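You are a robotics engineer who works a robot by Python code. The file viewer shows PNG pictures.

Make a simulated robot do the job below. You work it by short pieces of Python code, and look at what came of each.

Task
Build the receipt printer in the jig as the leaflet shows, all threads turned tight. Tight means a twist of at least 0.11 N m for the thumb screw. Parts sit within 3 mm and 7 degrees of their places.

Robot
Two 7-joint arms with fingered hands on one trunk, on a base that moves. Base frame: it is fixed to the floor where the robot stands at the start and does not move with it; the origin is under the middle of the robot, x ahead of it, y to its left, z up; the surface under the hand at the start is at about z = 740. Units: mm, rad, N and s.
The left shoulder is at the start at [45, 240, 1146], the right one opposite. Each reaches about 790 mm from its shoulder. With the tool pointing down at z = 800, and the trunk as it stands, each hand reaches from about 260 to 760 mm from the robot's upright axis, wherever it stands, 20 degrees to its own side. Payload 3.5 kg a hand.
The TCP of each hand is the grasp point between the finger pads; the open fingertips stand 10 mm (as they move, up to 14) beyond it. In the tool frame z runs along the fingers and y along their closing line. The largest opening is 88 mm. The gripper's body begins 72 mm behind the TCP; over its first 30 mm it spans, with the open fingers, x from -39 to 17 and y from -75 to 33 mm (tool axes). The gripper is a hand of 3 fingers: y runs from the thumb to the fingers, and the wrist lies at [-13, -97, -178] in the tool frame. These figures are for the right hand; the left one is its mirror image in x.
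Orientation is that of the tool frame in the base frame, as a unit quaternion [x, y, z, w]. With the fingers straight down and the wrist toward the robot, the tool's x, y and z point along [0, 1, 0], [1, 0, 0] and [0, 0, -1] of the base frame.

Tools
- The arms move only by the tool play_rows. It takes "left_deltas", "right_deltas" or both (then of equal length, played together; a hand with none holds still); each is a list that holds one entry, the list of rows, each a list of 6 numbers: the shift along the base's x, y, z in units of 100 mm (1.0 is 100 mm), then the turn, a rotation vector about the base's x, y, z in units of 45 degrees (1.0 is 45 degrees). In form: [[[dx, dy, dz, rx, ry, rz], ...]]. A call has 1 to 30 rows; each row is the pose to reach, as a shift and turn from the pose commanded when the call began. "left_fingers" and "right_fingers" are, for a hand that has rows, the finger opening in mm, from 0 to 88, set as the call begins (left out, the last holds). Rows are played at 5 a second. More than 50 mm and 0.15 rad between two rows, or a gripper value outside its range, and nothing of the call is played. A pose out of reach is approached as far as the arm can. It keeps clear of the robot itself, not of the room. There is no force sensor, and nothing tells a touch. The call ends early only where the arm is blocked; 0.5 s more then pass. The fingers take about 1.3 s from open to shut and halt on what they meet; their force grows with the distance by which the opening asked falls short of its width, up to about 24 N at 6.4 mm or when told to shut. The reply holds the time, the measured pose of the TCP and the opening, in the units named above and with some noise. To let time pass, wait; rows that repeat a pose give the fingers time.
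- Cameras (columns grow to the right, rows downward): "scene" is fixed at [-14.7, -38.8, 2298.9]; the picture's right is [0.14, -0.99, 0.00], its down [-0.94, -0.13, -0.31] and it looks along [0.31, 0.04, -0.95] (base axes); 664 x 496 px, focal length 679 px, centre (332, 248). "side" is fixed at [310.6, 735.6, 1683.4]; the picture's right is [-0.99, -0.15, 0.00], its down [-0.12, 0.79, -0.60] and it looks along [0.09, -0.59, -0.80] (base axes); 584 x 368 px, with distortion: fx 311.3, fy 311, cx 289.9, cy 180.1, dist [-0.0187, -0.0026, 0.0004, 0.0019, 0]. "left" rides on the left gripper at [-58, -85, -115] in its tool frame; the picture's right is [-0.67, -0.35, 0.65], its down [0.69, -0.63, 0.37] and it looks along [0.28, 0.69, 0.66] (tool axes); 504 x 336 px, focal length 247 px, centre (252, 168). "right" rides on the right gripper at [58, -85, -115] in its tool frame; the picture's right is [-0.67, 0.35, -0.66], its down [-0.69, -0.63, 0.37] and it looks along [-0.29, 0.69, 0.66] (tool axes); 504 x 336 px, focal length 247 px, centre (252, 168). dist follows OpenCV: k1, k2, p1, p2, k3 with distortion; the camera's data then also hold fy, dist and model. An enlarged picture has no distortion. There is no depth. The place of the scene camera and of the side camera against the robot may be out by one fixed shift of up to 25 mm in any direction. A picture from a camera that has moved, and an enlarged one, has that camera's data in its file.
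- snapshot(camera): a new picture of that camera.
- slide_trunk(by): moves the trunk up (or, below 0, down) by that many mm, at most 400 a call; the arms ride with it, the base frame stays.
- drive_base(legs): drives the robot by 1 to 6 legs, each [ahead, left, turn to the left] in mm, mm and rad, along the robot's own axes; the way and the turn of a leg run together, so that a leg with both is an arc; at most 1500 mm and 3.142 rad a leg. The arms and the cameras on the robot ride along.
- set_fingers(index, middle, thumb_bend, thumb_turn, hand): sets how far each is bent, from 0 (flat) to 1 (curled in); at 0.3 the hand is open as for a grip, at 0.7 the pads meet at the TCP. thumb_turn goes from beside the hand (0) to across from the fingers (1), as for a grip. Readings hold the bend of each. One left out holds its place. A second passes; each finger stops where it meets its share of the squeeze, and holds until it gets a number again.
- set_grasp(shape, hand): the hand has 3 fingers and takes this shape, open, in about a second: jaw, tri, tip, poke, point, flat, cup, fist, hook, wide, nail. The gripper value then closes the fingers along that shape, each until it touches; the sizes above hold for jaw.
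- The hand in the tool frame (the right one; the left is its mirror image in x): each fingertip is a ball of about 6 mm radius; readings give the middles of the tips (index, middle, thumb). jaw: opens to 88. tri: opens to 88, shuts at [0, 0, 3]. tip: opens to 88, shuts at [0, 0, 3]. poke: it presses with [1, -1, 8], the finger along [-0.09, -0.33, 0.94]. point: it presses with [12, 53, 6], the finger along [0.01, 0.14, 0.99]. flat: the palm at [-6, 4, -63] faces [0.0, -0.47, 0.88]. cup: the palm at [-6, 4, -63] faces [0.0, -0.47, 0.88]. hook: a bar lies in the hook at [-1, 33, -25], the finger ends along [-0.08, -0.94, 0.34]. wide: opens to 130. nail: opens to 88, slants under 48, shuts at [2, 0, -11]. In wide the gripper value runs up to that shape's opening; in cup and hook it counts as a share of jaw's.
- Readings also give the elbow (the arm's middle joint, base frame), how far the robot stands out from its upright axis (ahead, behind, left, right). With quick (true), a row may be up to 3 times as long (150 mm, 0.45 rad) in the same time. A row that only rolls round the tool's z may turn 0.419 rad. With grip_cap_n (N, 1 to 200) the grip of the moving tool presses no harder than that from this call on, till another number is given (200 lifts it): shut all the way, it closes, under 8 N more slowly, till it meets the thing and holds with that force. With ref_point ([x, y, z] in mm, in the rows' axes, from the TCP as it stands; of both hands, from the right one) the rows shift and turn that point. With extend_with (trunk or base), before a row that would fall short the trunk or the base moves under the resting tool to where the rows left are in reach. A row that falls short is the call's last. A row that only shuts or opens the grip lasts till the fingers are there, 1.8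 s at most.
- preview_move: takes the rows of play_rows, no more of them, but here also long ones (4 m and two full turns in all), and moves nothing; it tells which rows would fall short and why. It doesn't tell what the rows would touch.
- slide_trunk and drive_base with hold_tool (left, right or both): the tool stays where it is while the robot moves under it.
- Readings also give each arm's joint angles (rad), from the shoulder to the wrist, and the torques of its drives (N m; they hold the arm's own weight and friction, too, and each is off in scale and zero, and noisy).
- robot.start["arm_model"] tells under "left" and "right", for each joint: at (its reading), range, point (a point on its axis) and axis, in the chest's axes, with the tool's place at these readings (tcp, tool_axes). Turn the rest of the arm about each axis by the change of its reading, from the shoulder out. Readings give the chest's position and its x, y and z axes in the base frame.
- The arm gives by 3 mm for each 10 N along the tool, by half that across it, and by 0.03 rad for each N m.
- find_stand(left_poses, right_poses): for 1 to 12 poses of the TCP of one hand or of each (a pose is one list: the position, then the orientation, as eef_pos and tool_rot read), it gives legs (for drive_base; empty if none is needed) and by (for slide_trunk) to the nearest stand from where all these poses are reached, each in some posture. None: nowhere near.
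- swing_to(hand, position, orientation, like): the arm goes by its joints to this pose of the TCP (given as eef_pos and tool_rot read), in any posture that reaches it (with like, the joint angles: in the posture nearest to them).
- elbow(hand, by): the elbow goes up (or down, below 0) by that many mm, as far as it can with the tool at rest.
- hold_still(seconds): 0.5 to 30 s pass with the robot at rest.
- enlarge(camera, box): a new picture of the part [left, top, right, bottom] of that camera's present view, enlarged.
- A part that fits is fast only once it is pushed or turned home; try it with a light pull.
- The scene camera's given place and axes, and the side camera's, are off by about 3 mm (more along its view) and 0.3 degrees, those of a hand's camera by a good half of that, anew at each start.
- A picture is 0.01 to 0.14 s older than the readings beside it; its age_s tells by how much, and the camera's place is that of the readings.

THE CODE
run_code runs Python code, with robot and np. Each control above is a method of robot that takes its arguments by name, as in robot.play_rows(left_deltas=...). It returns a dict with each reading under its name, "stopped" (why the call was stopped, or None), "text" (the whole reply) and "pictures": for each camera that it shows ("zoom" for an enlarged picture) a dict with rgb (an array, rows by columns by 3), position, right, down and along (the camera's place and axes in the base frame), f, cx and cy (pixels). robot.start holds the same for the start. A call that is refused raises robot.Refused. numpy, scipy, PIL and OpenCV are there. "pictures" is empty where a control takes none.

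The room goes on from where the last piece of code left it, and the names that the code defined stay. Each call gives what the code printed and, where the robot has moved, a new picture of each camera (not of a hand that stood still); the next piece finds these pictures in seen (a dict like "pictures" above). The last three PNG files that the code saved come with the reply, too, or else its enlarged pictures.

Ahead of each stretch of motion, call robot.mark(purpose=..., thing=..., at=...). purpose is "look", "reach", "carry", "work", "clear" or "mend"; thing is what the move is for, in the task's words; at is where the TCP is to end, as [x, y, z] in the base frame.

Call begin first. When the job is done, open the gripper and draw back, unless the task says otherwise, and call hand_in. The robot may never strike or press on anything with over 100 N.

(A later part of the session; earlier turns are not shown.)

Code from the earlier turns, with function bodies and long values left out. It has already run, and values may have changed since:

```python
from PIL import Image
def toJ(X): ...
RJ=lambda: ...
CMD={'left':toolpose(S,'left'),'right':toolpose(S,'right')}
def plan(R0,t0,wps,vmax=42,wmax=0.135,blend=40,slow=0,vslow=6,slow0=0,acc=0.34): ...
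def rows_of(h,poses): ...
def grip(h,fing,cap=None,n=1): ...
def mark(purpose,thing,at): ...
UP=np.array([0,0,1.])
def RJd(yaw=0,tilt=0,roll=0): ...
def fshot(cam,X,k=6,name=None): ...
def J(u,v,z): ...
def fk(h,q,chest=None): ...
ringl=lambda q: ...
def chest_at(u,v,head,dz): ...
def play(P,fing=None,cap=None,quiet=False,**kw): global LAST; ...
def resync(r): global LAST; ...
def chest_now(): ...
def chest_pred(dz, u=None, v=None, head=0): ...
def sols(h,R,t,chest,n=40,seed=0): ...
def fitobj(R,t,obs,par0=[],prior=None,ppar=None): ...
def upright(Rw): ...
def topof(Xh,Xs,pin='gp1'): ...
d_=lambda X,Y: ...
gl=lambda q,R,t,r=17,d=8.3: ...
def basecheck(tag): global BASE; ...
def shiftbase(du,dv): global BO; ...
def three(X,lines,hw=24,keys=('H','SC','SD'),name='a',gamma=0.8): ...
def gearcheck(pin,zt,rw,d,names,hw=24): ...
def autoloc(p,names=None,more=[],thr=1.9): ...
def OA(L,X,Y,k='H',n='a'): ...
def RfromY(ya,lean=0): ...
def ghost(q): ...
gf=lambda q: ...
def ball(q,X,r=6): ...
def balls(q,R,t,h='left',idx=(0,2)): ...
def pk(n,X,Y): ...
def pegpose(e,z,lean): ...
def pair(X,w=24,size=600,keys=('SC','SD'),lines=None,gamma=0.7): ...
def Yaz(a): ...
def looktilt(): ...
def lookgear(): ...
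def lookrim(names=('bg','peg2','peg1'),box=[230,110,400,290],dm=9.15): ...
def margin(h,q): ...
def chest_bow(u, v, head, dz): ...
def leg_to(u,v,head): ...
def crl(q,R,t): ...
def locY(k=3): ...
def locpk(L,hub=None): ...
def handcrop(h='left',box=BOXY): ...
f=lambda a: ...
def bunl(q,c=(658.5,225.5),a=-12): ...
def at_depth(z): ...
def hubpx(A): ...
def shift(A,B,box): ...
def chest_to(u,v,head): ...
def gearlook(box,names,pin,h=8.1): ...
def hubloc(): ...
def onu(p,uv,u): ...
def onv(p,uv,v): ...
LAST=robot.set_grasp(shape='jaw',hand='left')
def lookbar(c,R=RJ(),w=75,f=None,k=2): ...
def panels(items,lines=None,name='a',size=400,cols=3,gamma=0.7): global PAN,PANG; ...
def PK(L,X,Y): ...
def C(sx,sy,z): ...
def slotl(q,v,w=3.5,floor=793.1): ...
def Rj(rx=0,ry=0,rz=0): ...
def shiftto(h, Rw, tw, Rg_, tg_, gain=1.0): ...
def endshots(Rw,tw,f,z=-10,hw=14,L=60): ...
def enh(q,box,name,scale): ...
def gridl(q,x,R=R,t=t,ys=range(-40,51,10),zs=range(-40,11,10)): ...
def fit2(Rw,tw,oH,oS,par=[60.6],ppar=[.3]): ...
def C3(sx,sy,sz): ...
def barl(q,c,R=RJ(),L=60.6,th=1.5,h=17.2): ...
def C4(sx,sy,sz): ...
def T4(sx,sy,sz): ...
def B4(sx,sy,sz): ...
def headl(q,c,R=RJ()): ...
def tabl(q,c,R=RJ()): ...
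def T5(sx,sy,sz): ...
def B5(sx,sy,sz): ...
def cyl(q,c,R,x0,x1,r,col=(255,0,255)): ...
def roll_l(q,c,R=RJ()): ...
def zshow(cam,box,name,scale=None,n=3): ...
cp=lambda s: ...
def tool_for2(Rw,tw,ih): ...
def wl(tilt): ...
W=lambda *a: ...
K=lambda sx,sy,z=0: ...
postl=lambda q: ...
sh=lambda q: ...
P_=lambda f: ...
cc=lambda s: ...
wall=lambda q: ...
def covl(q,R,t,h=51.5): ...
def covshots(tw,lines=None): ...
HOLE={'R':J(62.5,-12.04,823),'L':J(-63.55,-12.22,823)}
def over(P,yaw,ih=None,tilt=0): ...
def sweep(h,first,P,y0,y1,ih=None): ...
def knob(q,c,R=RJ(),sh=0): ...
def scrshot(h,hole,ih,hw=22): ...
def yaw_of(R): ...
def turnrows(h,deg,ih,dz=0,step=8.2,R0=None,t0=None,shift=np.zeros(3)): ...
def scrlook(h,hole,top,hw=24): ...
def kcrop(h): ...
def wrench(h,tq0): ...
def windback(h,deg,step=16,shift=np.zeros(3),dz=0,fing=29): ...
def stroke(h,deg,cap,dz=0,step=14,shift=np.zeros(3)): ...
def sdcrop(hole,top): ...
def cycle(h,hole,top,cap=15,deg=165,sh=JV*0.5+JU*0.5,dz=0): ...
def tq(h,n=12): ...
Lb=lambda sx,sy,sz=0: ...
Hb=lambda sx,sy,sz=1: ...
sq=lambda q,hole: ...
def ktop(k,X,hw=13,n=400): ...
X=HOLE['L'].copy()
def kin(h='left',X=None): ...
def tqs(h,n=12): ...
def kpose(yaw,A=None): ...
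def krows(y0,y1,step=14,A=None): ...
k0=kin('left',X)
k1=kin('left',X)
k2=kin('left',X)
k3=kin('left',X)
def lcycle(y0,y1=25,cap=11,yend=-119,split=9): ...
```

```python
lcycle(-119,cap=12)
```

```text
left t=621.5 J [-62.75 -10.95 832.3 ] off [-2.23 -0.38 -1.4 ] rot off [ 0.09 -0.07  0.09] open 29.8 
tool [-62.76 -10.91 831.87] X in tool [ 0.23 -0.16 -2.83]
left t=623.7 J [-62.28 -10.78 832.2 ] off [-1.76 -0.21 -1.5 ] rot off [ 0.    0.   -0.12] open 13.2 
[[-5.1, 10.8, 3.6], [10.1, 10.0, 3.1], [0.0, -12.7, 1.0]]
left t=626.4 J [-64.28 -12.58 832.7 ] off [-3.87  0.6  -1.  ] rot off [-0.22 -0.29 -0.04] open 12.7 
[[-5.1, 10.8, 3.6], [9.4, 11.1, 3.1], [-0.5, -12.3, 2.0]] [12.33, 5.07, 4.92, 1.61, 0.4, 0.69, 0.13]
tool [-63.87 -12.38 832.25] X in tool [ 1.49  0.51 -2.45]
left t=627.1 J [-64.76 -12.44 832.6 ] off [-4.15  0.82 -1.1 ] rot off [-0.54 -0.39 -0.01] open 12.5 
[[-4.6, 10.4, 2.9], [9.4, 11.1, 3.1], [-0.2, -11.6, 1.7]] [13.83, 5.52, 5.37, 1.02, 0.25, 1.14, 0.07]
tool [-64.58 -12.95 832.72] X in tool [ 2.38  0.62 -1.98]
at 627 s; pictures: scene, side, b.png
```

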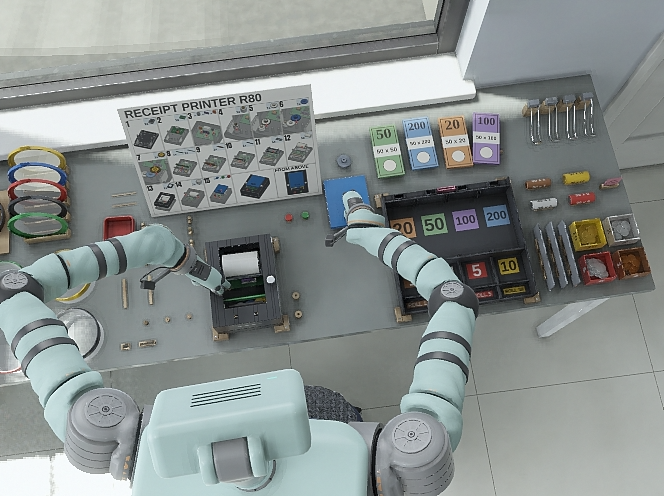

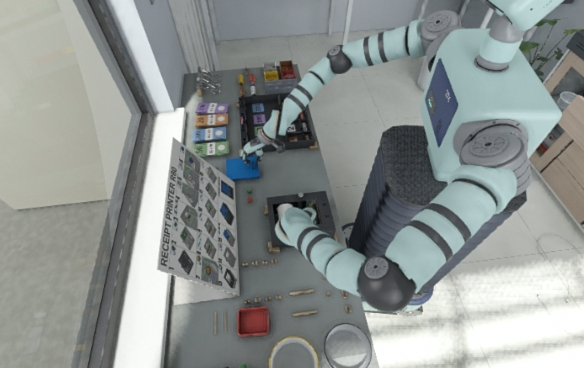

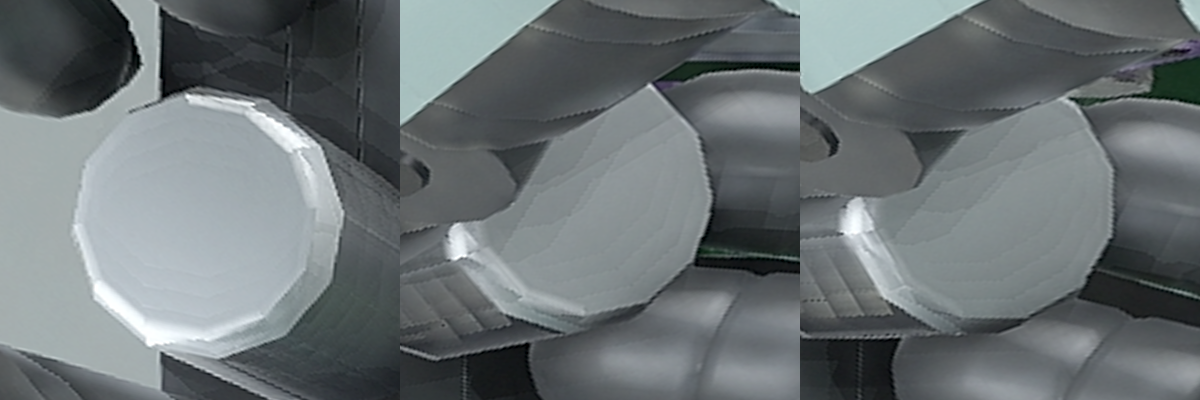

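```python
AX=J(-61.2,-11.9,833.7)
lcycle(-119,cap=12)
```

```text
left t=632.0 J [-61.82  -9.24 832.1 ] off [-1.1   1.33 -1.6 ] rot off [ 0.39  0.27 -0.02] open 29.3 
tool [-62.14  -9.34 832.24] X in tool [ 1.45 -1.3  -2.47]
left t=633.5 J [-62.02  -8.87 831.7 ] off [-1.31  1.7  -2.  ] rot off [ 0.31  0.19 -0.02] open 11.5 
[[-5.9, 9.5, 4.0], [8.8, 9.9, 2.7], [-0.1, -14.2, 2.1]]
left t=636.3 J [-61.48 -13.   832.  ] off [-0.88  0.18 -1.7 ] rot off [-0.07 -0.58  0.19] open 9.9 
[[-5.9, 9.5, 4.0], [9.1, 8.7, 3.1], [-1.4, -12.4, 1.7]] [12.6, 6.08, 4.32, 0.92, 0.1, 0.53, 0.13]
tool [-62.31 -12.44 832.59] X in tool [ 1.01 -0.96 -2.12]
left t=637.1 J [-63.33 -11.51 833.4 ] off [-2.52  1.75 -0.3 ] rot off [-0.28 -0.38  0.11] open 9.8 
[[-5.9, 9.5, 4.0], [9.1, 8.7, 3.1], [-0.6, -13.5, 1.6]] [13.42, 7.18, 4.69, 0.26, -0.07, 0.54, 0.05]
tool [-63.  -12.2 833. ] X in tool [ 0.97 -0.4  -1.7 ]
at 637 s; pictures: scene, side, b.png
```

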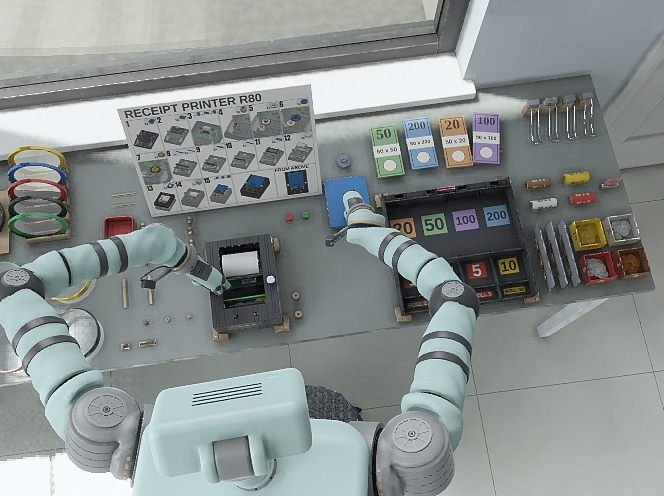

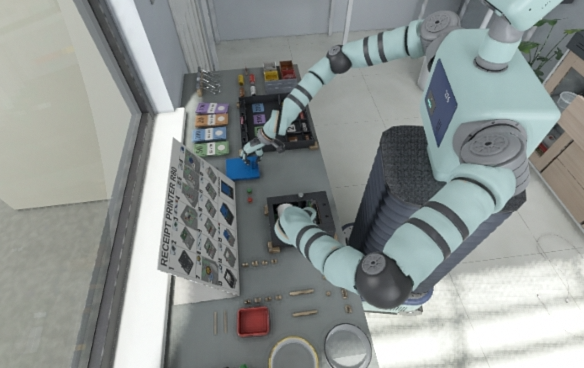

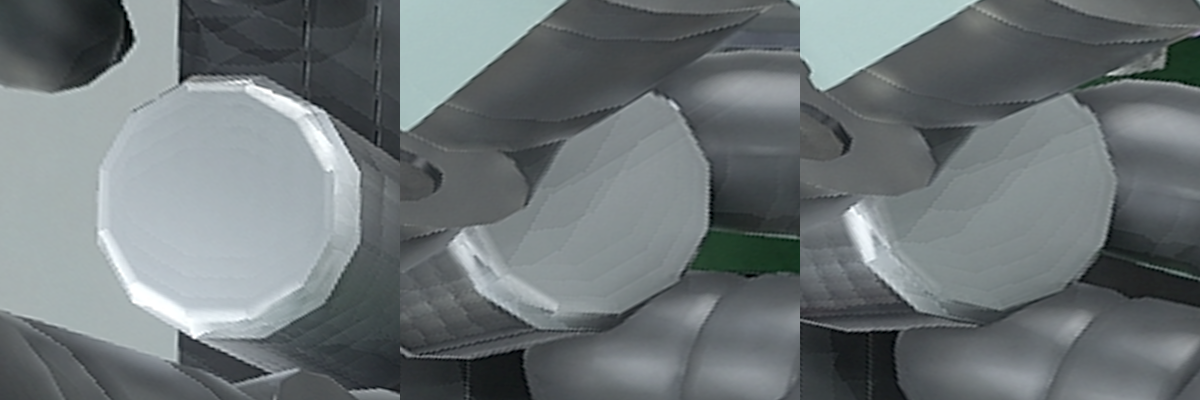

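```python
AX=J(-61.0,-11.7,833.7)
lcycle(-119,cap=12)
```

```text
left t=641.4 J [-61.59 -10.57 833.3 ] off [-1.07 -0.19 -0.4 ] rot off [ 0.5  -0.13  0.24] open 29.5 
tool [-62.2  -10.83 833.52] X in tool [ 0.77  0.01 -1.19]
left t=642.7 J [-61.68 -10.54 833.4 ] off [-1.17 -0.17 -0.3 ] rot off [ 0.4   0.11 -0.12] open 11.6 
[[-5.2, 12.1, 2.8], [9.7, 10.6, 3.9], [-1.3, -13.8, 2.0]]
left t=645.5 J [-60.59 -14.2  832.8 ] off [-0.18 -1.22 -0.9 ] rot off [-0.29 -0.51  0.3 ] open 9.5 
[[-4.6, 6.9, 1.8], [10.3, 7.9, 2.9], [-8.8, -5.6, -0.5]] [13.98, 7.58, 6.03, -0.34, -0.13, 0.96, 0.02]
tool [-61.37 -14.76 832.8 ] X in tool [ 2.88 -2.65 -1.93]
left t=646.2 J [-62.02 -13.05 830.9 ] off [-1.41  0.01 -2.8 ] rot off [-0.22 -0.53 -0.01] open 9.6 
[[-5.2, 8.2, 1.6], [10.3, 7.9, 2.9], [-10.4, -4.0, -0.1]] [13.97, 7.94, 5.66, -0.98, -0.32, 0.73, -0.01]
tool [-62.16 -13.56 831.1 ] X in tool [ 1.76 -1.78 -3.61]
at 646 s; pictures: scene, side, b.png
```

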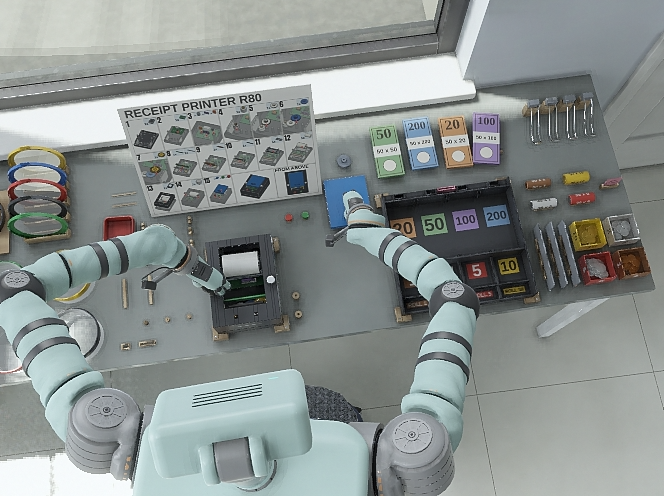

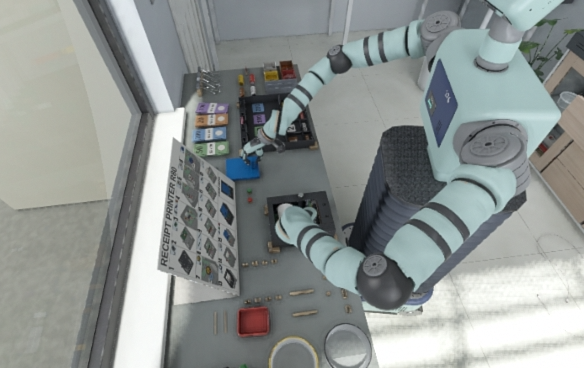

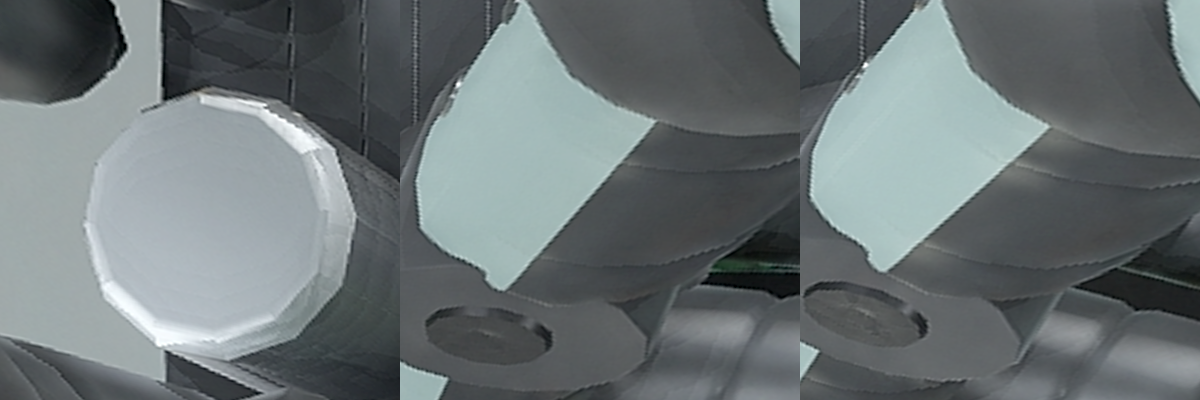

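```python
grip('left',30,n=1); print(LAST['left_fingertips'])
AX=J(-61.4,-11.8,833.7)
play({'left':krows(-119,15,14)})
k0=kin('left',X); fshot('side',X,6,name='SD')
Image.fromarray(np.hstack([k0,sdcrop(HOLE['L'],834.5)])).save('b.png'); print(LAST['left_joint torques'])
```

```text
left t=647.3 J [-61.94 -12.44 832.7 ] off [-1.33  0.62 -1.  ] rot off [-0.28 -0.38 -0.01] open 30.8 
[[-5.0, 21.0, 4.1], [10.1, 21.3, 3.2], [-0.4, -21.0, 2.0]]
left t=650.0 J [-61.74  -8.96 834.1 ] off [-1.04  1.62  0.4 ] rot off [ 0.4  -0.41  0.24] open 30.8 
tool [-62.3   -9.42 833.82] X in tool [ 1.03 -1.51 -0.9 ]
[7.16, 3.47, 2.0, 4.01, -0.43, -0.23, 0.17]
at 650 s; pictures: scene, left, side, b.png
```

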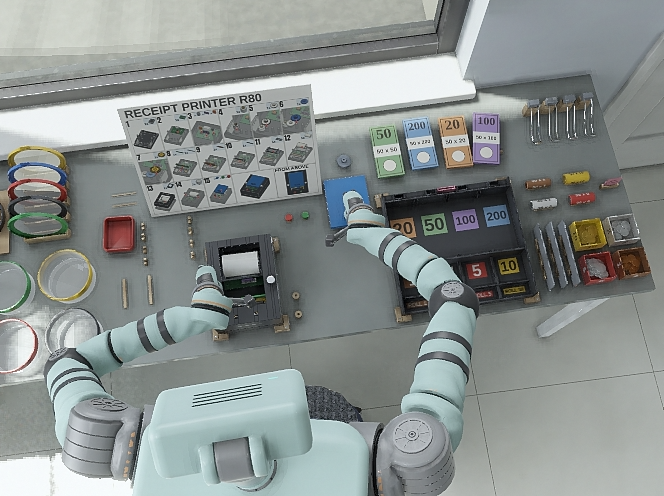

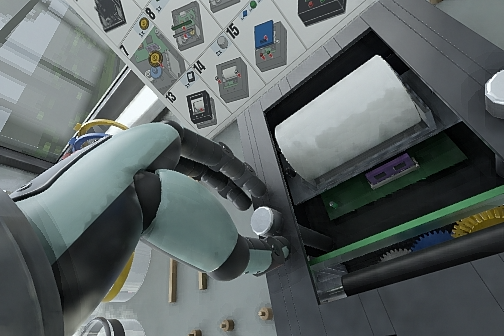

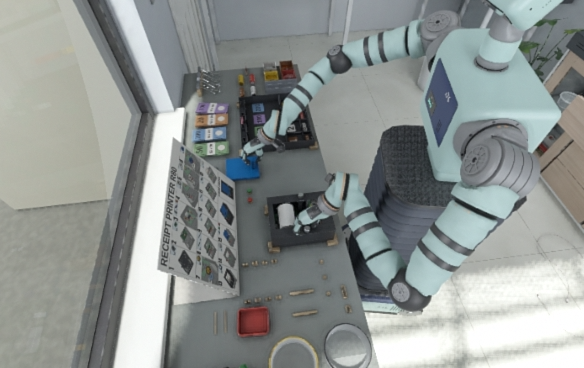

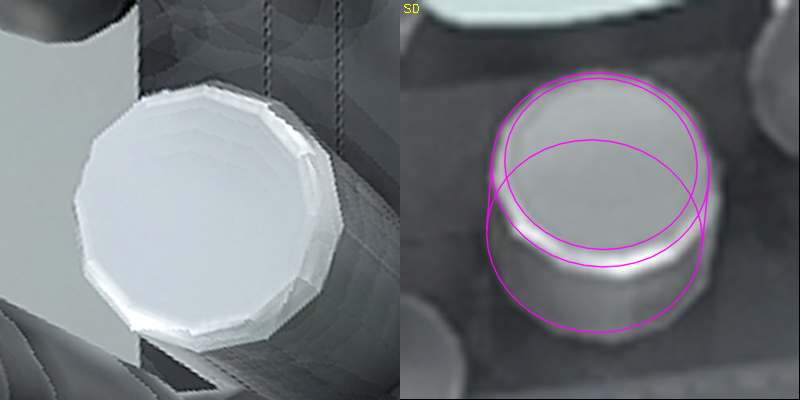

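```python
AX=J(-61.4,-12.3,833.4)
grip('left',0,cap=200,n=1); print(LAST['left_fingertips'],LAST['left_joint torques'])
k1=kin('left',X)
play({'left':krows(15,-5,8)}); print(LAST['left_fingertips'],LAST['left_joint torques'])
k2=kin('left',X)
Image.fromarray(np.hstack([k0,k1,k2])).save('b.png')
```

```text
left t=651.5 J [-62.03  -9.6  832.8 ] off [-1.34  0.98 -0.9 ] rot off [ 0.4  -0.09  0.08] open 14.0 
[[-4.6, 10.7, 3.0], [9.2, 8.8, 2.5], [-0.1, -13.1, 2.8]] [7.33, 3.43, 2.2, 4.11, -0.49, -0.15, 0.2]
tool [-62.38  -9.64 832.36] X in tool [ 0.89 -1.31 -2.36]
left t=652.8 J [-60.98 -11.69 832.6 ] off [-0.67 -0.29 -0.8 ] rot off [ 0.35  0.1  -0.16] open 9.0 
[[-10.8, 2.8, 1.1], [10.3, 10.1, 3.4], [-2.8, -10.8, 1.3]] [8.89, 5.7, 4.02, 3.62, -0.94, -0.29, 0.25]
tool [-61.49 -12.   832.33] X in tool [ 1.48  0.73 -2.36]
at 653 s; pictures: scene, left, side, b.png
```

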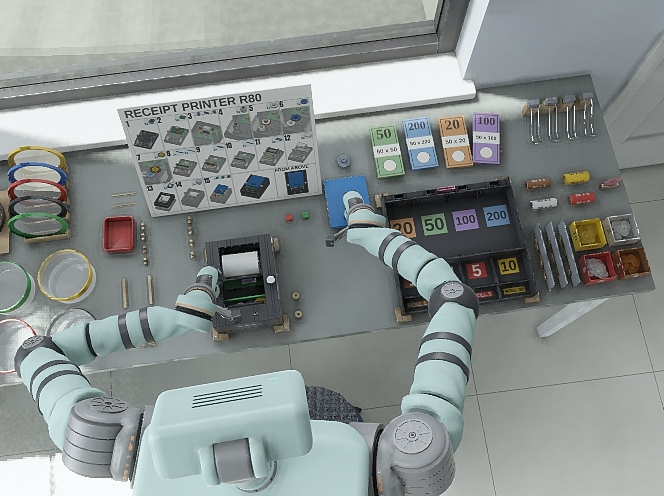

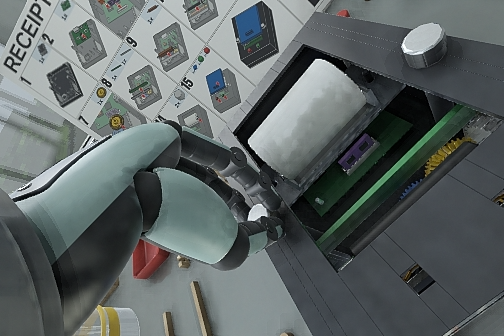

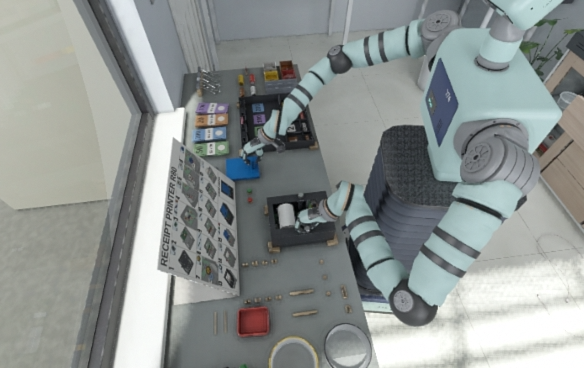

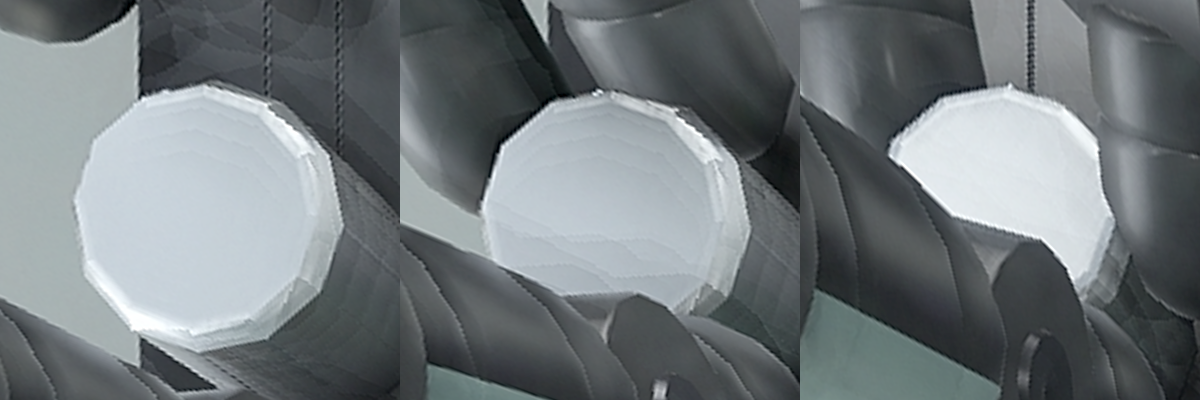

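```python
def rd(h,n=25):
    T=[];Fg=[];Q=[];c=[]
    for i in range(n):
        r=robot.snapshot(camera='side')
        if h+'_joint torques' not in r: print(r.keys()); return
        T.append(r[h+'_joint torques']);Fg.append(r[h+'_fingertips']);Q.append(r[h+'_joint angles']);c.append(r['clock'])
    T=np.array(T);Fg=np.array(Fg);Q=np.array(Q)
    print('tq',T.mean(0).round(3),'sd',T.std(0).round(3),'clock',c[0],c[-1]); print('tips',Fg.mean(0).round(1).tolist(),Fg.std(0).mean().round(2))
    return T.mean(0),Fg.mean(0),Q.mean(0)
hold=rd('left')
R_,t_,ax,pt=fk('left',LAST['left_joint angles'])
K0=HOLE['L'].copy(); K0[2]=829
Jw=np.hstack([np.cross(ax,K0-pt)/1000,ax])@np.kron(np.eye(2),RJ())
print(Jw.round(3))
```

```text
dict_keys(['stopped', 'text', 'taken', 'pictures'])
[[ 0.19  0.35  0.34  0.93 -0.23 -0.3 ]
 [-0.47  0.19 -0.    0.34  0.85  0.4 ]
 [ 0.02  0.33  0.27  0.62 -0.52  0.58]
 [ 0.26 -0.2   0.22  0.07 -0.71 -0.7 ]
 [ 0.02 -0.18 -0.1  -0.99 -0.12  0.03]
 [ 0.18 -0.07 -0.02 -0.39 -0.92 -0.09]
 [ 0.03  0.01  0.01 -0.05 -0.61  0.79]]
at 653 s; pictures: none, as the robot has not moved
```

```python
def rd(h,n=6):
    global LAST
    T=[];Fg=[];Q=[];c=[]
    for i in range(n):
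        r=robot.hold_still(seconds=0.5); LAST=r
        T.append(r[h+'_joint torques']);Fg.append(r[h+'_fingertips']);Q.append(r[h+'_joint angles']);c.append(r['clock'])
    T=np.array(T);Fg=np.array(Fg);Q=np.array(Q)
    print('tq',T.mean(0).round(3).tolist(),'sd',T.std(0).round(3).tolist(),'clock',c[0],c[-1]); print('tips',Fg.mean(0).round(1).tolist(),Fg.std(0).mean().round(2)); print(T[:,6],r[h+'_bend'])
    return T.mean(0),Fg.mean(0),Q.mean(0)
def wrench(h,a,b,K0):
    R_,t_,ax,pt=fk(h,a[2])
    Jw=np.hstack([np.cross(ax,K0-pt)/1000,ax])@np.kron(np.eye(2),RJ())
    d=a[0]-b[0]; s=np.array([.2,.2,.15,.15,.04,.04,.02])+0.05*np.abs(d)
    A=np.vstack([Jw/s[:,None],np.diag([1/50,1/50,1/50,1/.05,1/.05,1/2])]); y=np.r_[d/s,np.zeros(6)]
    x=np.linalg.lstsq(A,y,rcond=None)[0]; sd=np.sqrt(np.diag(np.linalg.inv(A.T@A)))
    print('applied F,T',x.round(3).tolist(),'sd',sd.round(3).tolist(),'res',(Jw@x-d).round(2).tolist()); return x
hold=rd('left',5)
k3=kin('left',X)
LAST=robot.set_fingers(index=0.56,middle=0.56,thumb_bend=0.56,hand='left'); print(LAST['left_opening'],LAST['left_fingertips'])
free=rd('left',5)
wrench('left',hold,free,K0)
k4=kin('left',X)
Image.fromarray(np.hstack([k0,k3,k4])).save('b.png')
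```

```text
tq [8.432, 8.012, 3.968, 2.284, -1.112, -1.278, 0.072] sd [0.51, 1.508, 0.057, 0.587, 0.056, 0.529, 0.082] clock 653.3 655.4
tips [[-7.4, 4.9, 1.7], [11.8, 9.6, 2.7], [-1.2, -10.5, 1.0]] 0.74
[ 0.22  0.06  0.07 -0.03  0.04] [0.71, 0.67, 0.63, 1.0]
tool [-58.16 -11.26 832.95] X in tool [ 4.72 -0.32 -1.76]
28.9 [[-5.3, 20.6, 2.8], [8.1, 21.0, 3.1], [6.3, -20.5, 1.0]]
tq [7.588, 5.148, 2.6, 3.86, -0.34, -0.072, 0.196] sd [0.043, 0.08, 0.024, 0.028, 0.0, 0.01, 0.01] clock 657.3 659.4
tips [[-5.3, 20.6, 2.8], [9.1, 20.9, 2.7], [6.3, -20.5, 1.0]] 0.0
[0.2  0.19 0.18 0.2  0.21] [0.56, 0.56, 0.54, 1.0]
applied F,T [-5.068, 3.018, 1.822, -0.008, 0.007, 0.023] sd [0.566, 0.633, 0.84, 0.048, 0.049, 0.048] res [-0.17, 0.09, 0.03, 0.06, -0.04, 0.04, -0.0]
tool [-61.75 -10.39 832.74] X in tool [ 1.08 -0.85 -1.97]
at 659 s; pictures: scene, left, side, b.png
```

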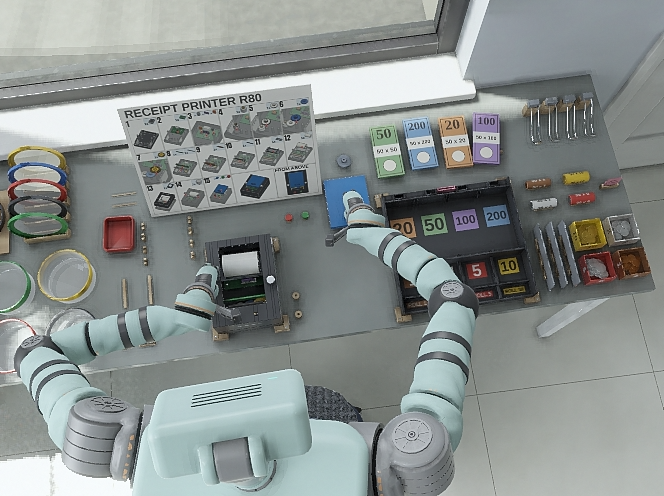

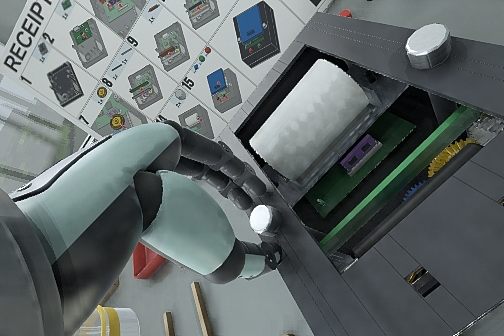

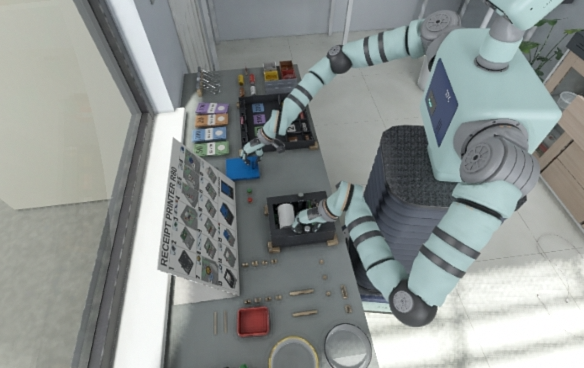

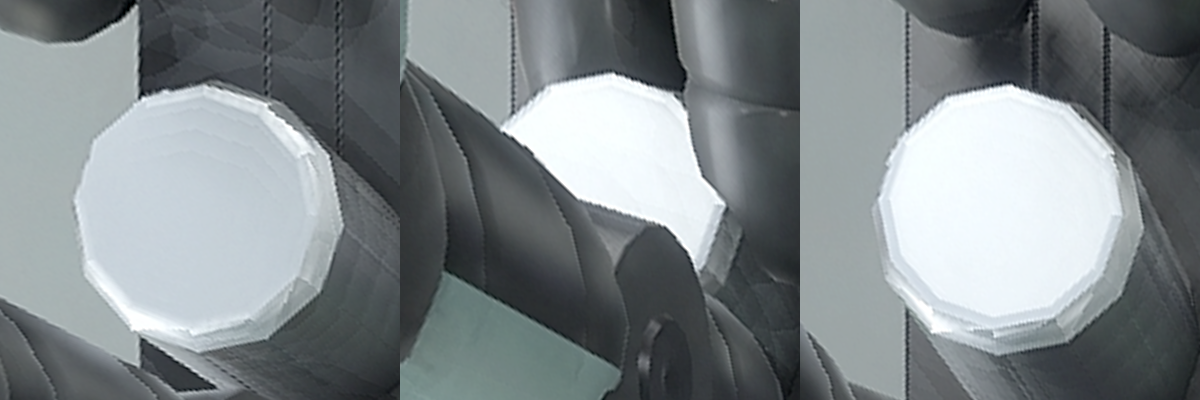

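```python
wrench('left',(np.array([8.89,5.7,4.02,3.62,-0.94,-0.29,0.25]),None,free[2]),free,K0)
print(LAST['text'])
print(robot.set_fingers.__doc__)
```

```text
applied F,T [-0.032, 2.661, 1.428, -0.007, -0.006, 0.036] sd [0.385, 0.47, 0.583, 0.048, 0.048, 0.042] res [0.09, -0.04, -0.14, 0.01, -0.01, -0.01, 0.0]
clock: 659.4
left_eef_pos: [343.8, 274.4, 833.0]
left_tool_rot: [0.633, 0.774, 0.003, 0.0]
left_opening: 28.4
left_shape: fingers
left_bend: [0.56, 0.56, 0.54, 1.0]
left_fingertips: [[-5.3, 20.6, 2.8], [9.1, 20.9, 2.7], [6.3, -20.5, 1.0]]
left_joint angles: [0.497, 0.853, -1.038, 2.14, 0.656, -1.705, 1.937]
left_joint torques: [7.64, 5.21, 2.59, 3.87, -0.34, -0.09, 0.21]
left_elbow: [109.2, 516.3, 1041.0]
right_eef_pos: [579.3, 1.4, 786.0]
right_tool_rot: [0.598, 0.801, 0.018, 0.015]
right_opening: 18.4
right_shape: wide
right_bend: [0.62, 0.61, 0.61, 1.0]
right_fingertips: [[5.8, 14.2, 3.1], [-9.3, 14.7, 4.7], [-0.7, -15.1, 1.9]]
right_joint angles: [1.115, 0.506, -1.501, 1.049, 0.808, -0.677, 1.293]
right_joint torques: [13.21, 2.42, 5.86, 1.34, -0.26, -0.11, -0.06]
right_elbow: [303.0, -216.1, 1106.7]
trunk travel left (down, up): [-303.0, 152.0]
robot x, y, heading: [-28.6, 70.6, 0.07]
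stands out: [650.0, 240.0, 508.0, 380.0]
chest position: [-36.4, 70.5, 1228.1]
chest axes: [[0.9955, 0.0693, -0.065], [-0.0695, 0.9976, -0.0004], [0.0648, 0.0049, 0.9979]]
None
at 659 s; pictures: none, as the robot has not moved
```

```python
def now(h): return (np.array(LAST[h+'_joint torques']),np.array(LAST[h+'_fingertips']),np.array(LAST[h+'_joint angles']))
mark('work','thumb screw',CMD['left'][1])
LAST=robot.set_fingers(index=0.8,thumb_bend=0.8,hand='left'); print(LAST['left_fingertips'],LAST['left_bend'],LAST['left_joint torques'])
wrench('left',now('left'),free,K0)
k5=kin('left',X)
Image.fromarray(np.hstack([k4,k5])).save('b.png')
```

```text
[[-6.9, 10.9, 0.4], [9.1, 20.9, 2.7], [5.2, -9.5, 1.8]] [0.68, 0.56, 0.66, 1.0] [9.84, 5.28, 4.41, 3.25, -1.35, -0.16, 0.28]
applied F,T [1.882, 5.625, -0.045, 0.006, 0.003, -0.002] sd [0.375, 0.53, 0.625, 0.048, 0.048, 0.043] res [0.06, 0.04, 0.05, -0.01, 0.03, 0.0, -0.0]
tool [-62.03 -12.51 832.57] X in tool [ 0.99  1.29 -2.13]
at 661 s; pictures: scene, left, side, b.png
```

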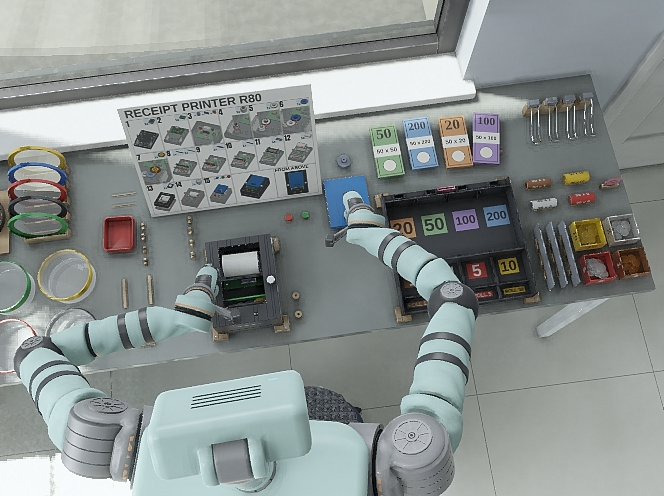

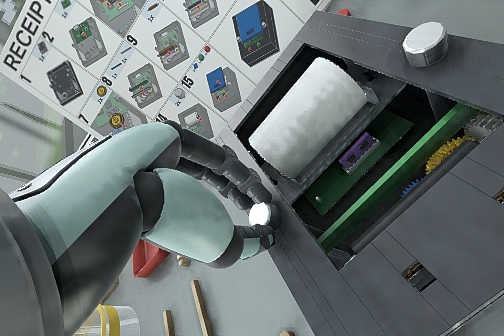

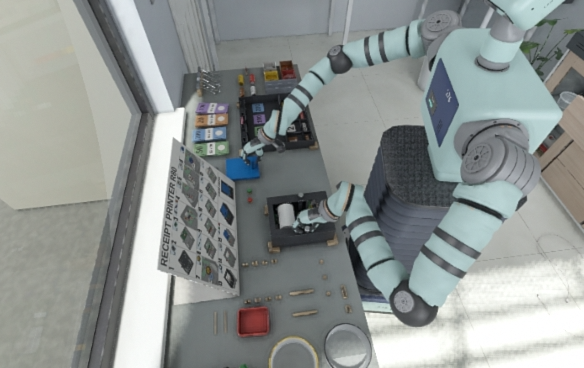

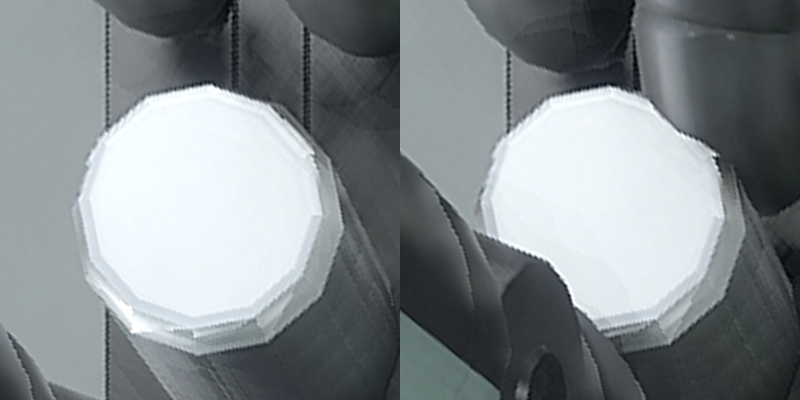

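```python
Rc,tc=CMD['left']; print(toJ(tc))
ka=np.array([1.0,0.0,0])
play({'left':turnrows('left',-20,ka,0,8)}); print(LAST['left_fingertips'],LAST['left_bend'],LAST['left_joint torques'])
h1=now('left')
k6=kin('left',X)
Image.fromarray(np.hstack([k5,k6])).save('b.png')
```

```text
[-60.32 -11.39 833.4 ]
left t=661.7 J [-60.93 -12.22 834.2 ] off [-0.53 -0.49  0.8 ] rot off [-0.31 -0.14  0.04] open 7.8 
[[-7.3, 10.6, 0.6], [9.1, 20.9, 2.7], [3.2, -10.4, 1.9]] [0.7, 0.56, 0.66, 1.0] [10.29, 6.7, 5.2, 2.44, -1.42, -0.29, 0.17]
tool [-61.93 -12.87 833.41] X in tool [ 1.59  1.15 -1.3 ]
at 662 s; pictures: scene, left, side, b.png
```

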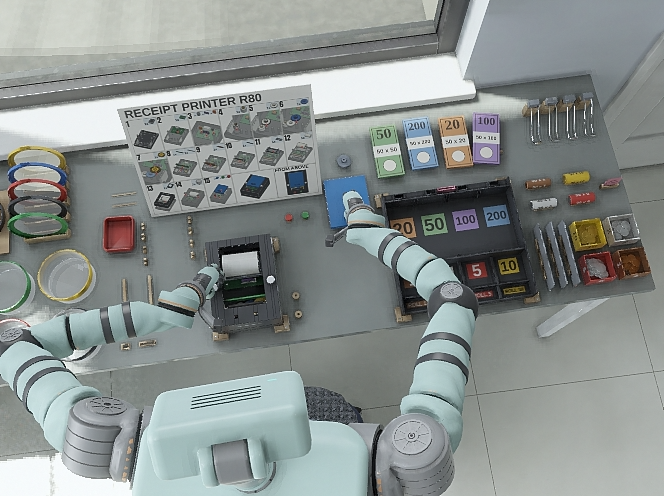

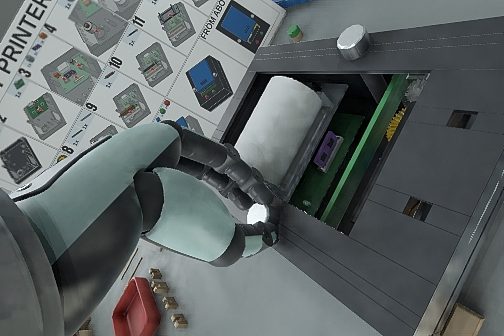

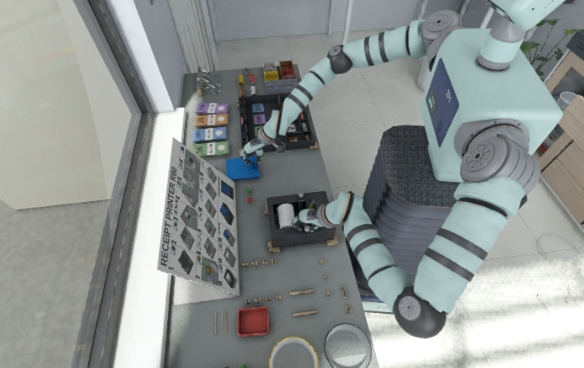

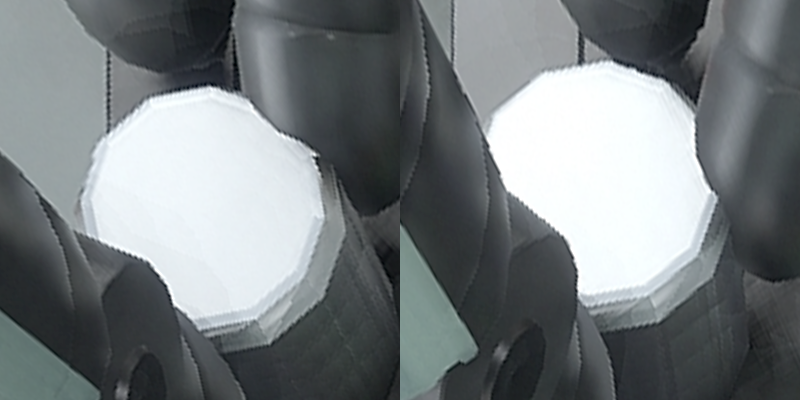

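```python
play({'left':turnrows('left',-18,ka,0,8)}); print(LAST['left_fingertips'],LAST['left_bend'],LAST['left_joint torques'])
h2=now('left')
k7=kin('left',X)
Image.fromarray(np.hstack([k5,k6,k7])).save('b.png')
```

```text
left t=663.1 J [-62.17 -15.3  831.2 ] off [-1.58 -3.31 -2.2 ] rot off [-0.13 -0.39 -0.01] open 4.8 
[[-6.5, 8.7, 0.7], [9.1, 20.9, 2.7], [0.3, -10.2, 1.8]] [0.7, 0.56, 0.66, 1.0] [12.03, 8.0, 5.91, 0.17, -1.53, -0.37, 0.09]
tool [-62.87 -14.78 831.86] X in tool [ 2.48  2.65 -2.85]
at 663 s; pictures: scene, left, side, b.png
```

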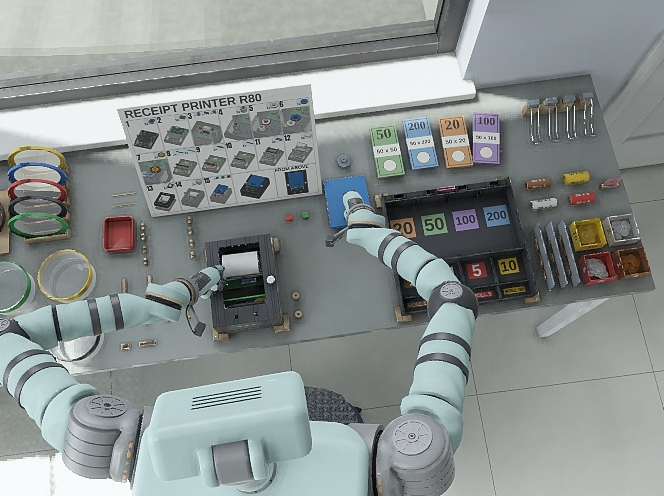

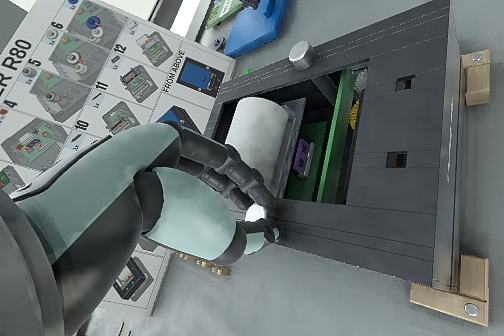

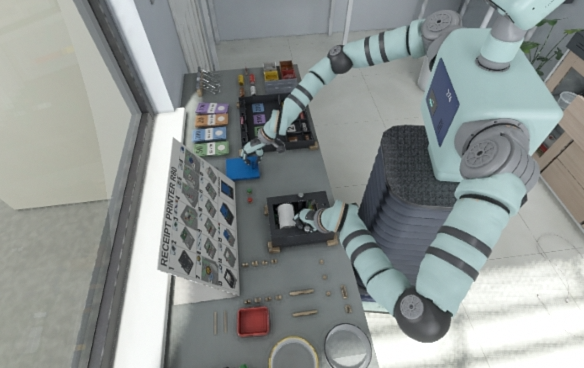

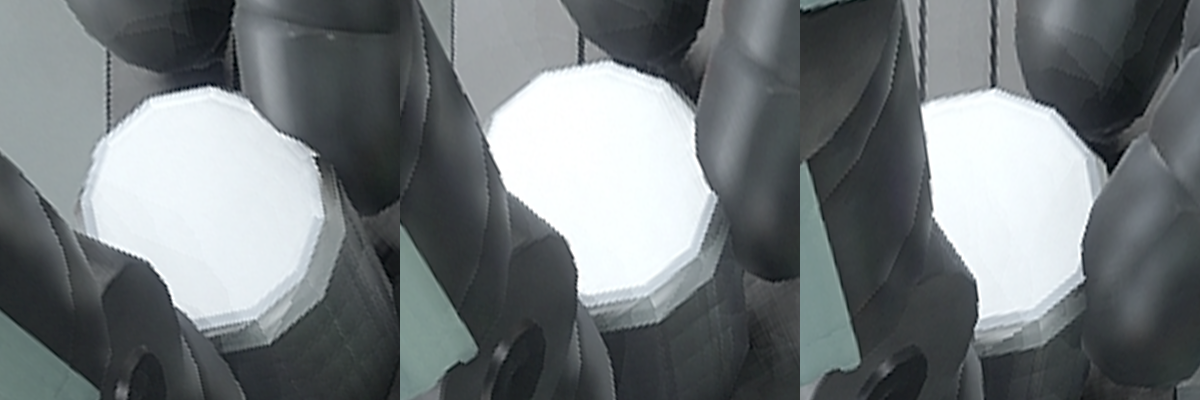

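```python
LAST=robot.set_fingers(index=0.56,thumb_bend=0.56,hand='left'); print(LAST['left_opening'],LAST['left_fingertips'],LAST['left_joint torques'])
free2=rd('left',2)
wrench('left',h2,free2,K0)
fm=(free[0]*18+free2[0]*20)/38
wrench('left',h1,(fm,),K0)
k8=kin('left',X)
Image.fromarray(np.hstack([k4,k8])).resize((1200,600),Image.BICUBIC).save('b.png')
```

```text
29.1 [[-6.1, 21.4, 2.5], [9.1, 20.9, 2.7], [3.0, -22.5, 2.2]] [8.32, 6.36, 3.02, 3.24, -0.22, 0.12, 0.2]
tq [8.345, 6.63, 3.055, 3.0, -0.19, 0.175, 0.185] sd [0.125, 0.01, 0.005, 0.05, 0.0, 0.005, 0.015] clock 664.8 665.3
tips [[-5.0, 21.2, 3.1], [9.1, 20.9, 2.7], [3.0, -22.5, 2.2]] 0.0
[0.17 0.2 ] [0.56, 0.56, 0.55, 1.0]
applied F,T [1.746, 9.783, -1.458, -0.007, -0.004, 0.032] sd [0.626, 0.689, 1.048, 0.049, 0.048, 0.043] res [-0.45, -0.11, 0.25, 0.09, -0.03, -0.02, 0.0]
applied F,T [0.715, 5.792, 1.106, 0.012, 0.0, -0.008] sd [0.475, 0.553, 0.757, 0.048, 0.048, 0.039] res [0.24, 0.04, 0.01, -0.05, 0.07, 0.0, -0.0]
tool [-61.49 -10.71 831.88] X in tool [ 0.72 -1.27 -2.83]
at 665 s; pictures: scene, left, side, b.png
```

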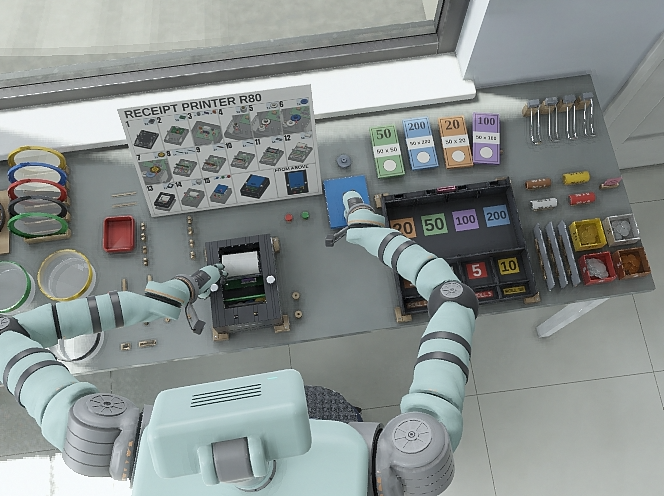

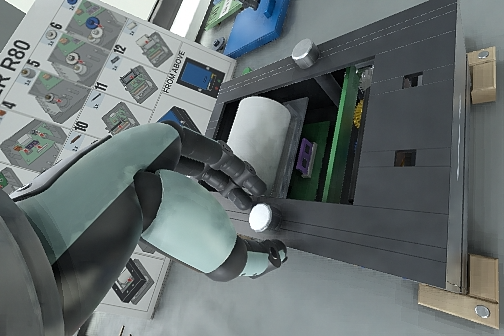

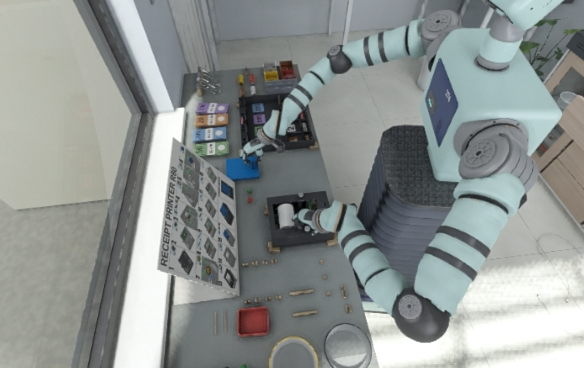

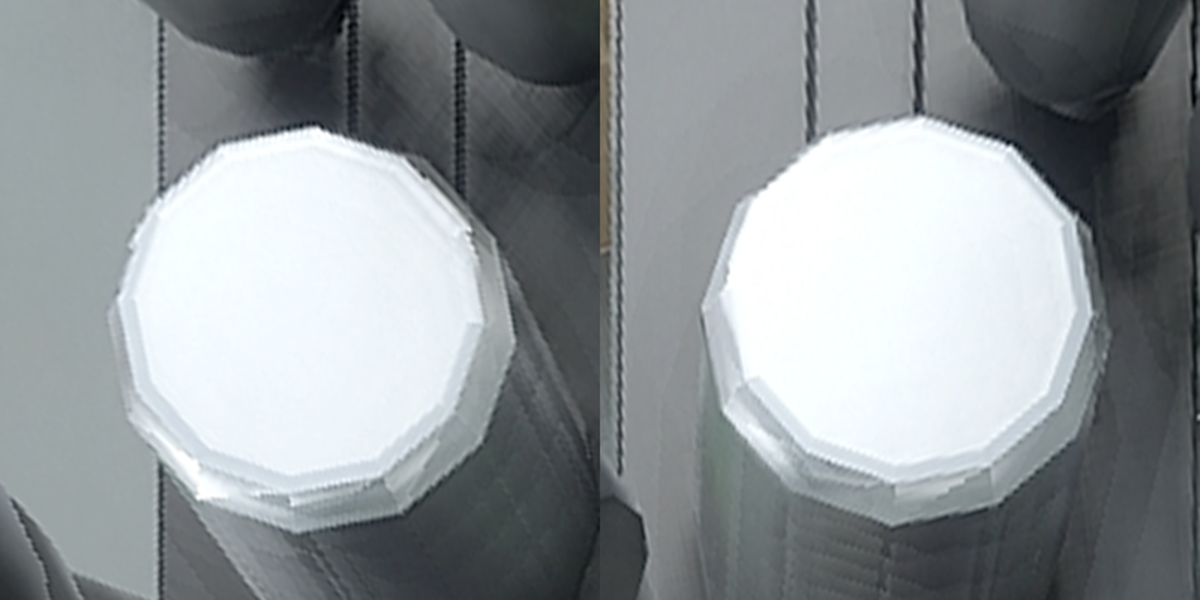

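```python
def wrench2(h,a,b,kt):
    R_,t_,ax,pt=fk(h,a[2]); K=t_+R_@np.array(kt)
    Jw=np.hstack([np.cross(ax,K-pt)/1000,ax])@np.kron(np.eye(2),R_)
    d=a[0]-b[0]; s=np.array([.2,.2,.15,.15,.04,.04,.02])+0.05*np.abs(d)
    A=np.vstack([Jw/s[:,None],np.diag([1/50,1/50,1/50,1/.05,1/.05,1/2])]); y=np.r_[d/s,np.zeros(6)]
    x=np.linalg.lstsq(A,y,rcond=None)[0]; sd=np.sqrt(np.diag(np.linalg.inv(A.T@A)))
    print('tool-frame F,T',x.round(3).tolist(),'sd',sd[5].round(3),'res',(Jw@x-d).round(2).tolist(),'fk',toJ(t_)); return Jw
Jw=wrench2('left',h2,free2,[2.5,2.6,3])
wrench2('left',h1,(fm,),[1.6,1.1,3])
wrench2('left',(np.array([9.84,5.28,4.41,3.25,-1.35,-0.16,0.28]),0,free[2]),free,[1,1.3,3])
wrench2('left',(np.array([8.89,5.7,4.02,3.62,-0.94,-0.29,0.25]),0,free[2]),free,[1.5,.7,3])
wrench2('left',hold,free,[4.5,0,3])
print(Jw.round(4)); print(robot.start['arm_model']['left'])
```

```text
tool-frame F,T [5.44, 8.396, 1.439, 0.001, -0.007, -0.001] sd 0.043 res [-0.43, -0.11, 0.25, 0.09, -0.02, -0.02, -0.0] fk [-60.6  -15.57 834.33]
tool-frame F,T [1.818, 5.597, -1.155, -0.012, 0.006, 0.024] sd 0.039 res [0.25, 0.05, 0.02, -0.06, 0.08, 0.01, -0.0] fk [-60.38 -15.16 835.36]
tool-frame F,T [-1.394, 5.806, 0.051, -0.007, 0.003, 0.013] sd 0.043 res [0.07, 0.04, 0.06, -0.01, 0.03, 0.0, -0.0] fk [-60.65 -13.02 836.04]
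tool-frame F,T [0.279, 2.682, -1.43, 0.005, -0.006, -0.034] sd 0.041 res [0.09, -0.03, -0.13, 0.0, -0.01, -0.01, 0.0] fk [-60.65 -13.02 836.04]
tool-frame F,T [5.384, 2.585, -1.824, 0.007, 0.007, -0.029] sd 0.048 res [-0.17, 0.1, 0.04, 0.06, -0.04, 0.04, -0.0] fk [-59.   -14.3  835.39]
[[ 0.09  0.39 -0.34 -0.83  0.47  0.3 ]
 [ 0.5  -0.17 -0.02  0.25  0.8  -0.54]
 [ 0.14  0.34 -0.32 -0.94  0.08 -0.33]
 [-0.41 -0.03 -0.19 -0.31 -0.56  0.77]
 [-0.11 -0.1   0.05  0.59 -0.75 -0.3 ]
 [-0.18  0.06 -0.04 -0.31 -0.95  0.09]
 [-0.03  0.01 -0.01 -0.   -0.6  -0.8 ]]
{'at': [-0.38746, 1.43117, 0.89378, 2.23577, 1.92248, -1.61181, 0.96185], 'range': [[-1.15192, 2.96706], [-0.40143, 2.56563], [-2.56563, 2.56563], [0.03491, 2.51327], [-2.86234, 2.86234], [-2.86234, 2.86234], [-3.00197, 3.00197]], 'point': [[37.3, 171.3, 1.2], [29.7, 238.3, 2.7], [15.2, 326.9, -7.1], [5.7, 539.3, -15.5], [87.0, 523.5, 32.9], [235.6, 435.4, 122.0], [274.7, 435.5, 83.3]], 'axis': [[0.0009, -0.9549, -0.2969], [0.9266, 0.1124, -0.3588], [0.1608, -0.9811, 0.108], [0.5094, -0.0112, -0.8605], [-0.7645, 0.4532, -0.4585], [-0.8555, -0.4946, -0.1534], [-0.7101, -0.0013, 0.7041]], 'slides': [False, False, False, False, False, False, False], 'tcp': [357.0, 423.1, -40.1], 'tool_axes': [[0.0005, 1.0, 0.0023], [0.9897, -0.0008, 0.1434], [0.1434, 0.0022, -0.9897]]}
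at 665 s; pictures: none, as the robot has not moved
```

```python
KL=J(-62.9,-11.5,834.5)
PR=J(50,-86,838)
wr=[(CMD['right'][1]+UP*50,RJd(0),30),(J(200,20,880),RJd(30),60),(J(60,-86,875),RJd(60),25),(PR,RJd(60))]
pr=plan(*CMD['right'],wr,slow=10)
tl=J(-62.9-1.5+1.0,-11.5+0.3,833.6)
pl=plan(*CMD['left'],[(tl,RJd(0))],wmax=0.1)
N=len(pr); pl=pl+[pl[-1]]*(N-len(pl))
r=robot.preview_move(left_deltas=[rows_of('left',pl)],right_deltas=[rows_of('right',pr)]); print(N,r['text'][:900])
```

```text
14 every row is in reach
left fingertips at the last pose, as now bent (base frame): [[364.0, 279.0, 830.0], [360.0, 292.0, 830.0], [320.0, 274.0, 831.0]]
right fingertips at the last pose, as now bent (base frame): [[301.0, 163.0, 836.0], [314.0, 160.0, 835.0], [299.0, 133.0, 837.0]]
at 665 s; pictures: scene, side
```

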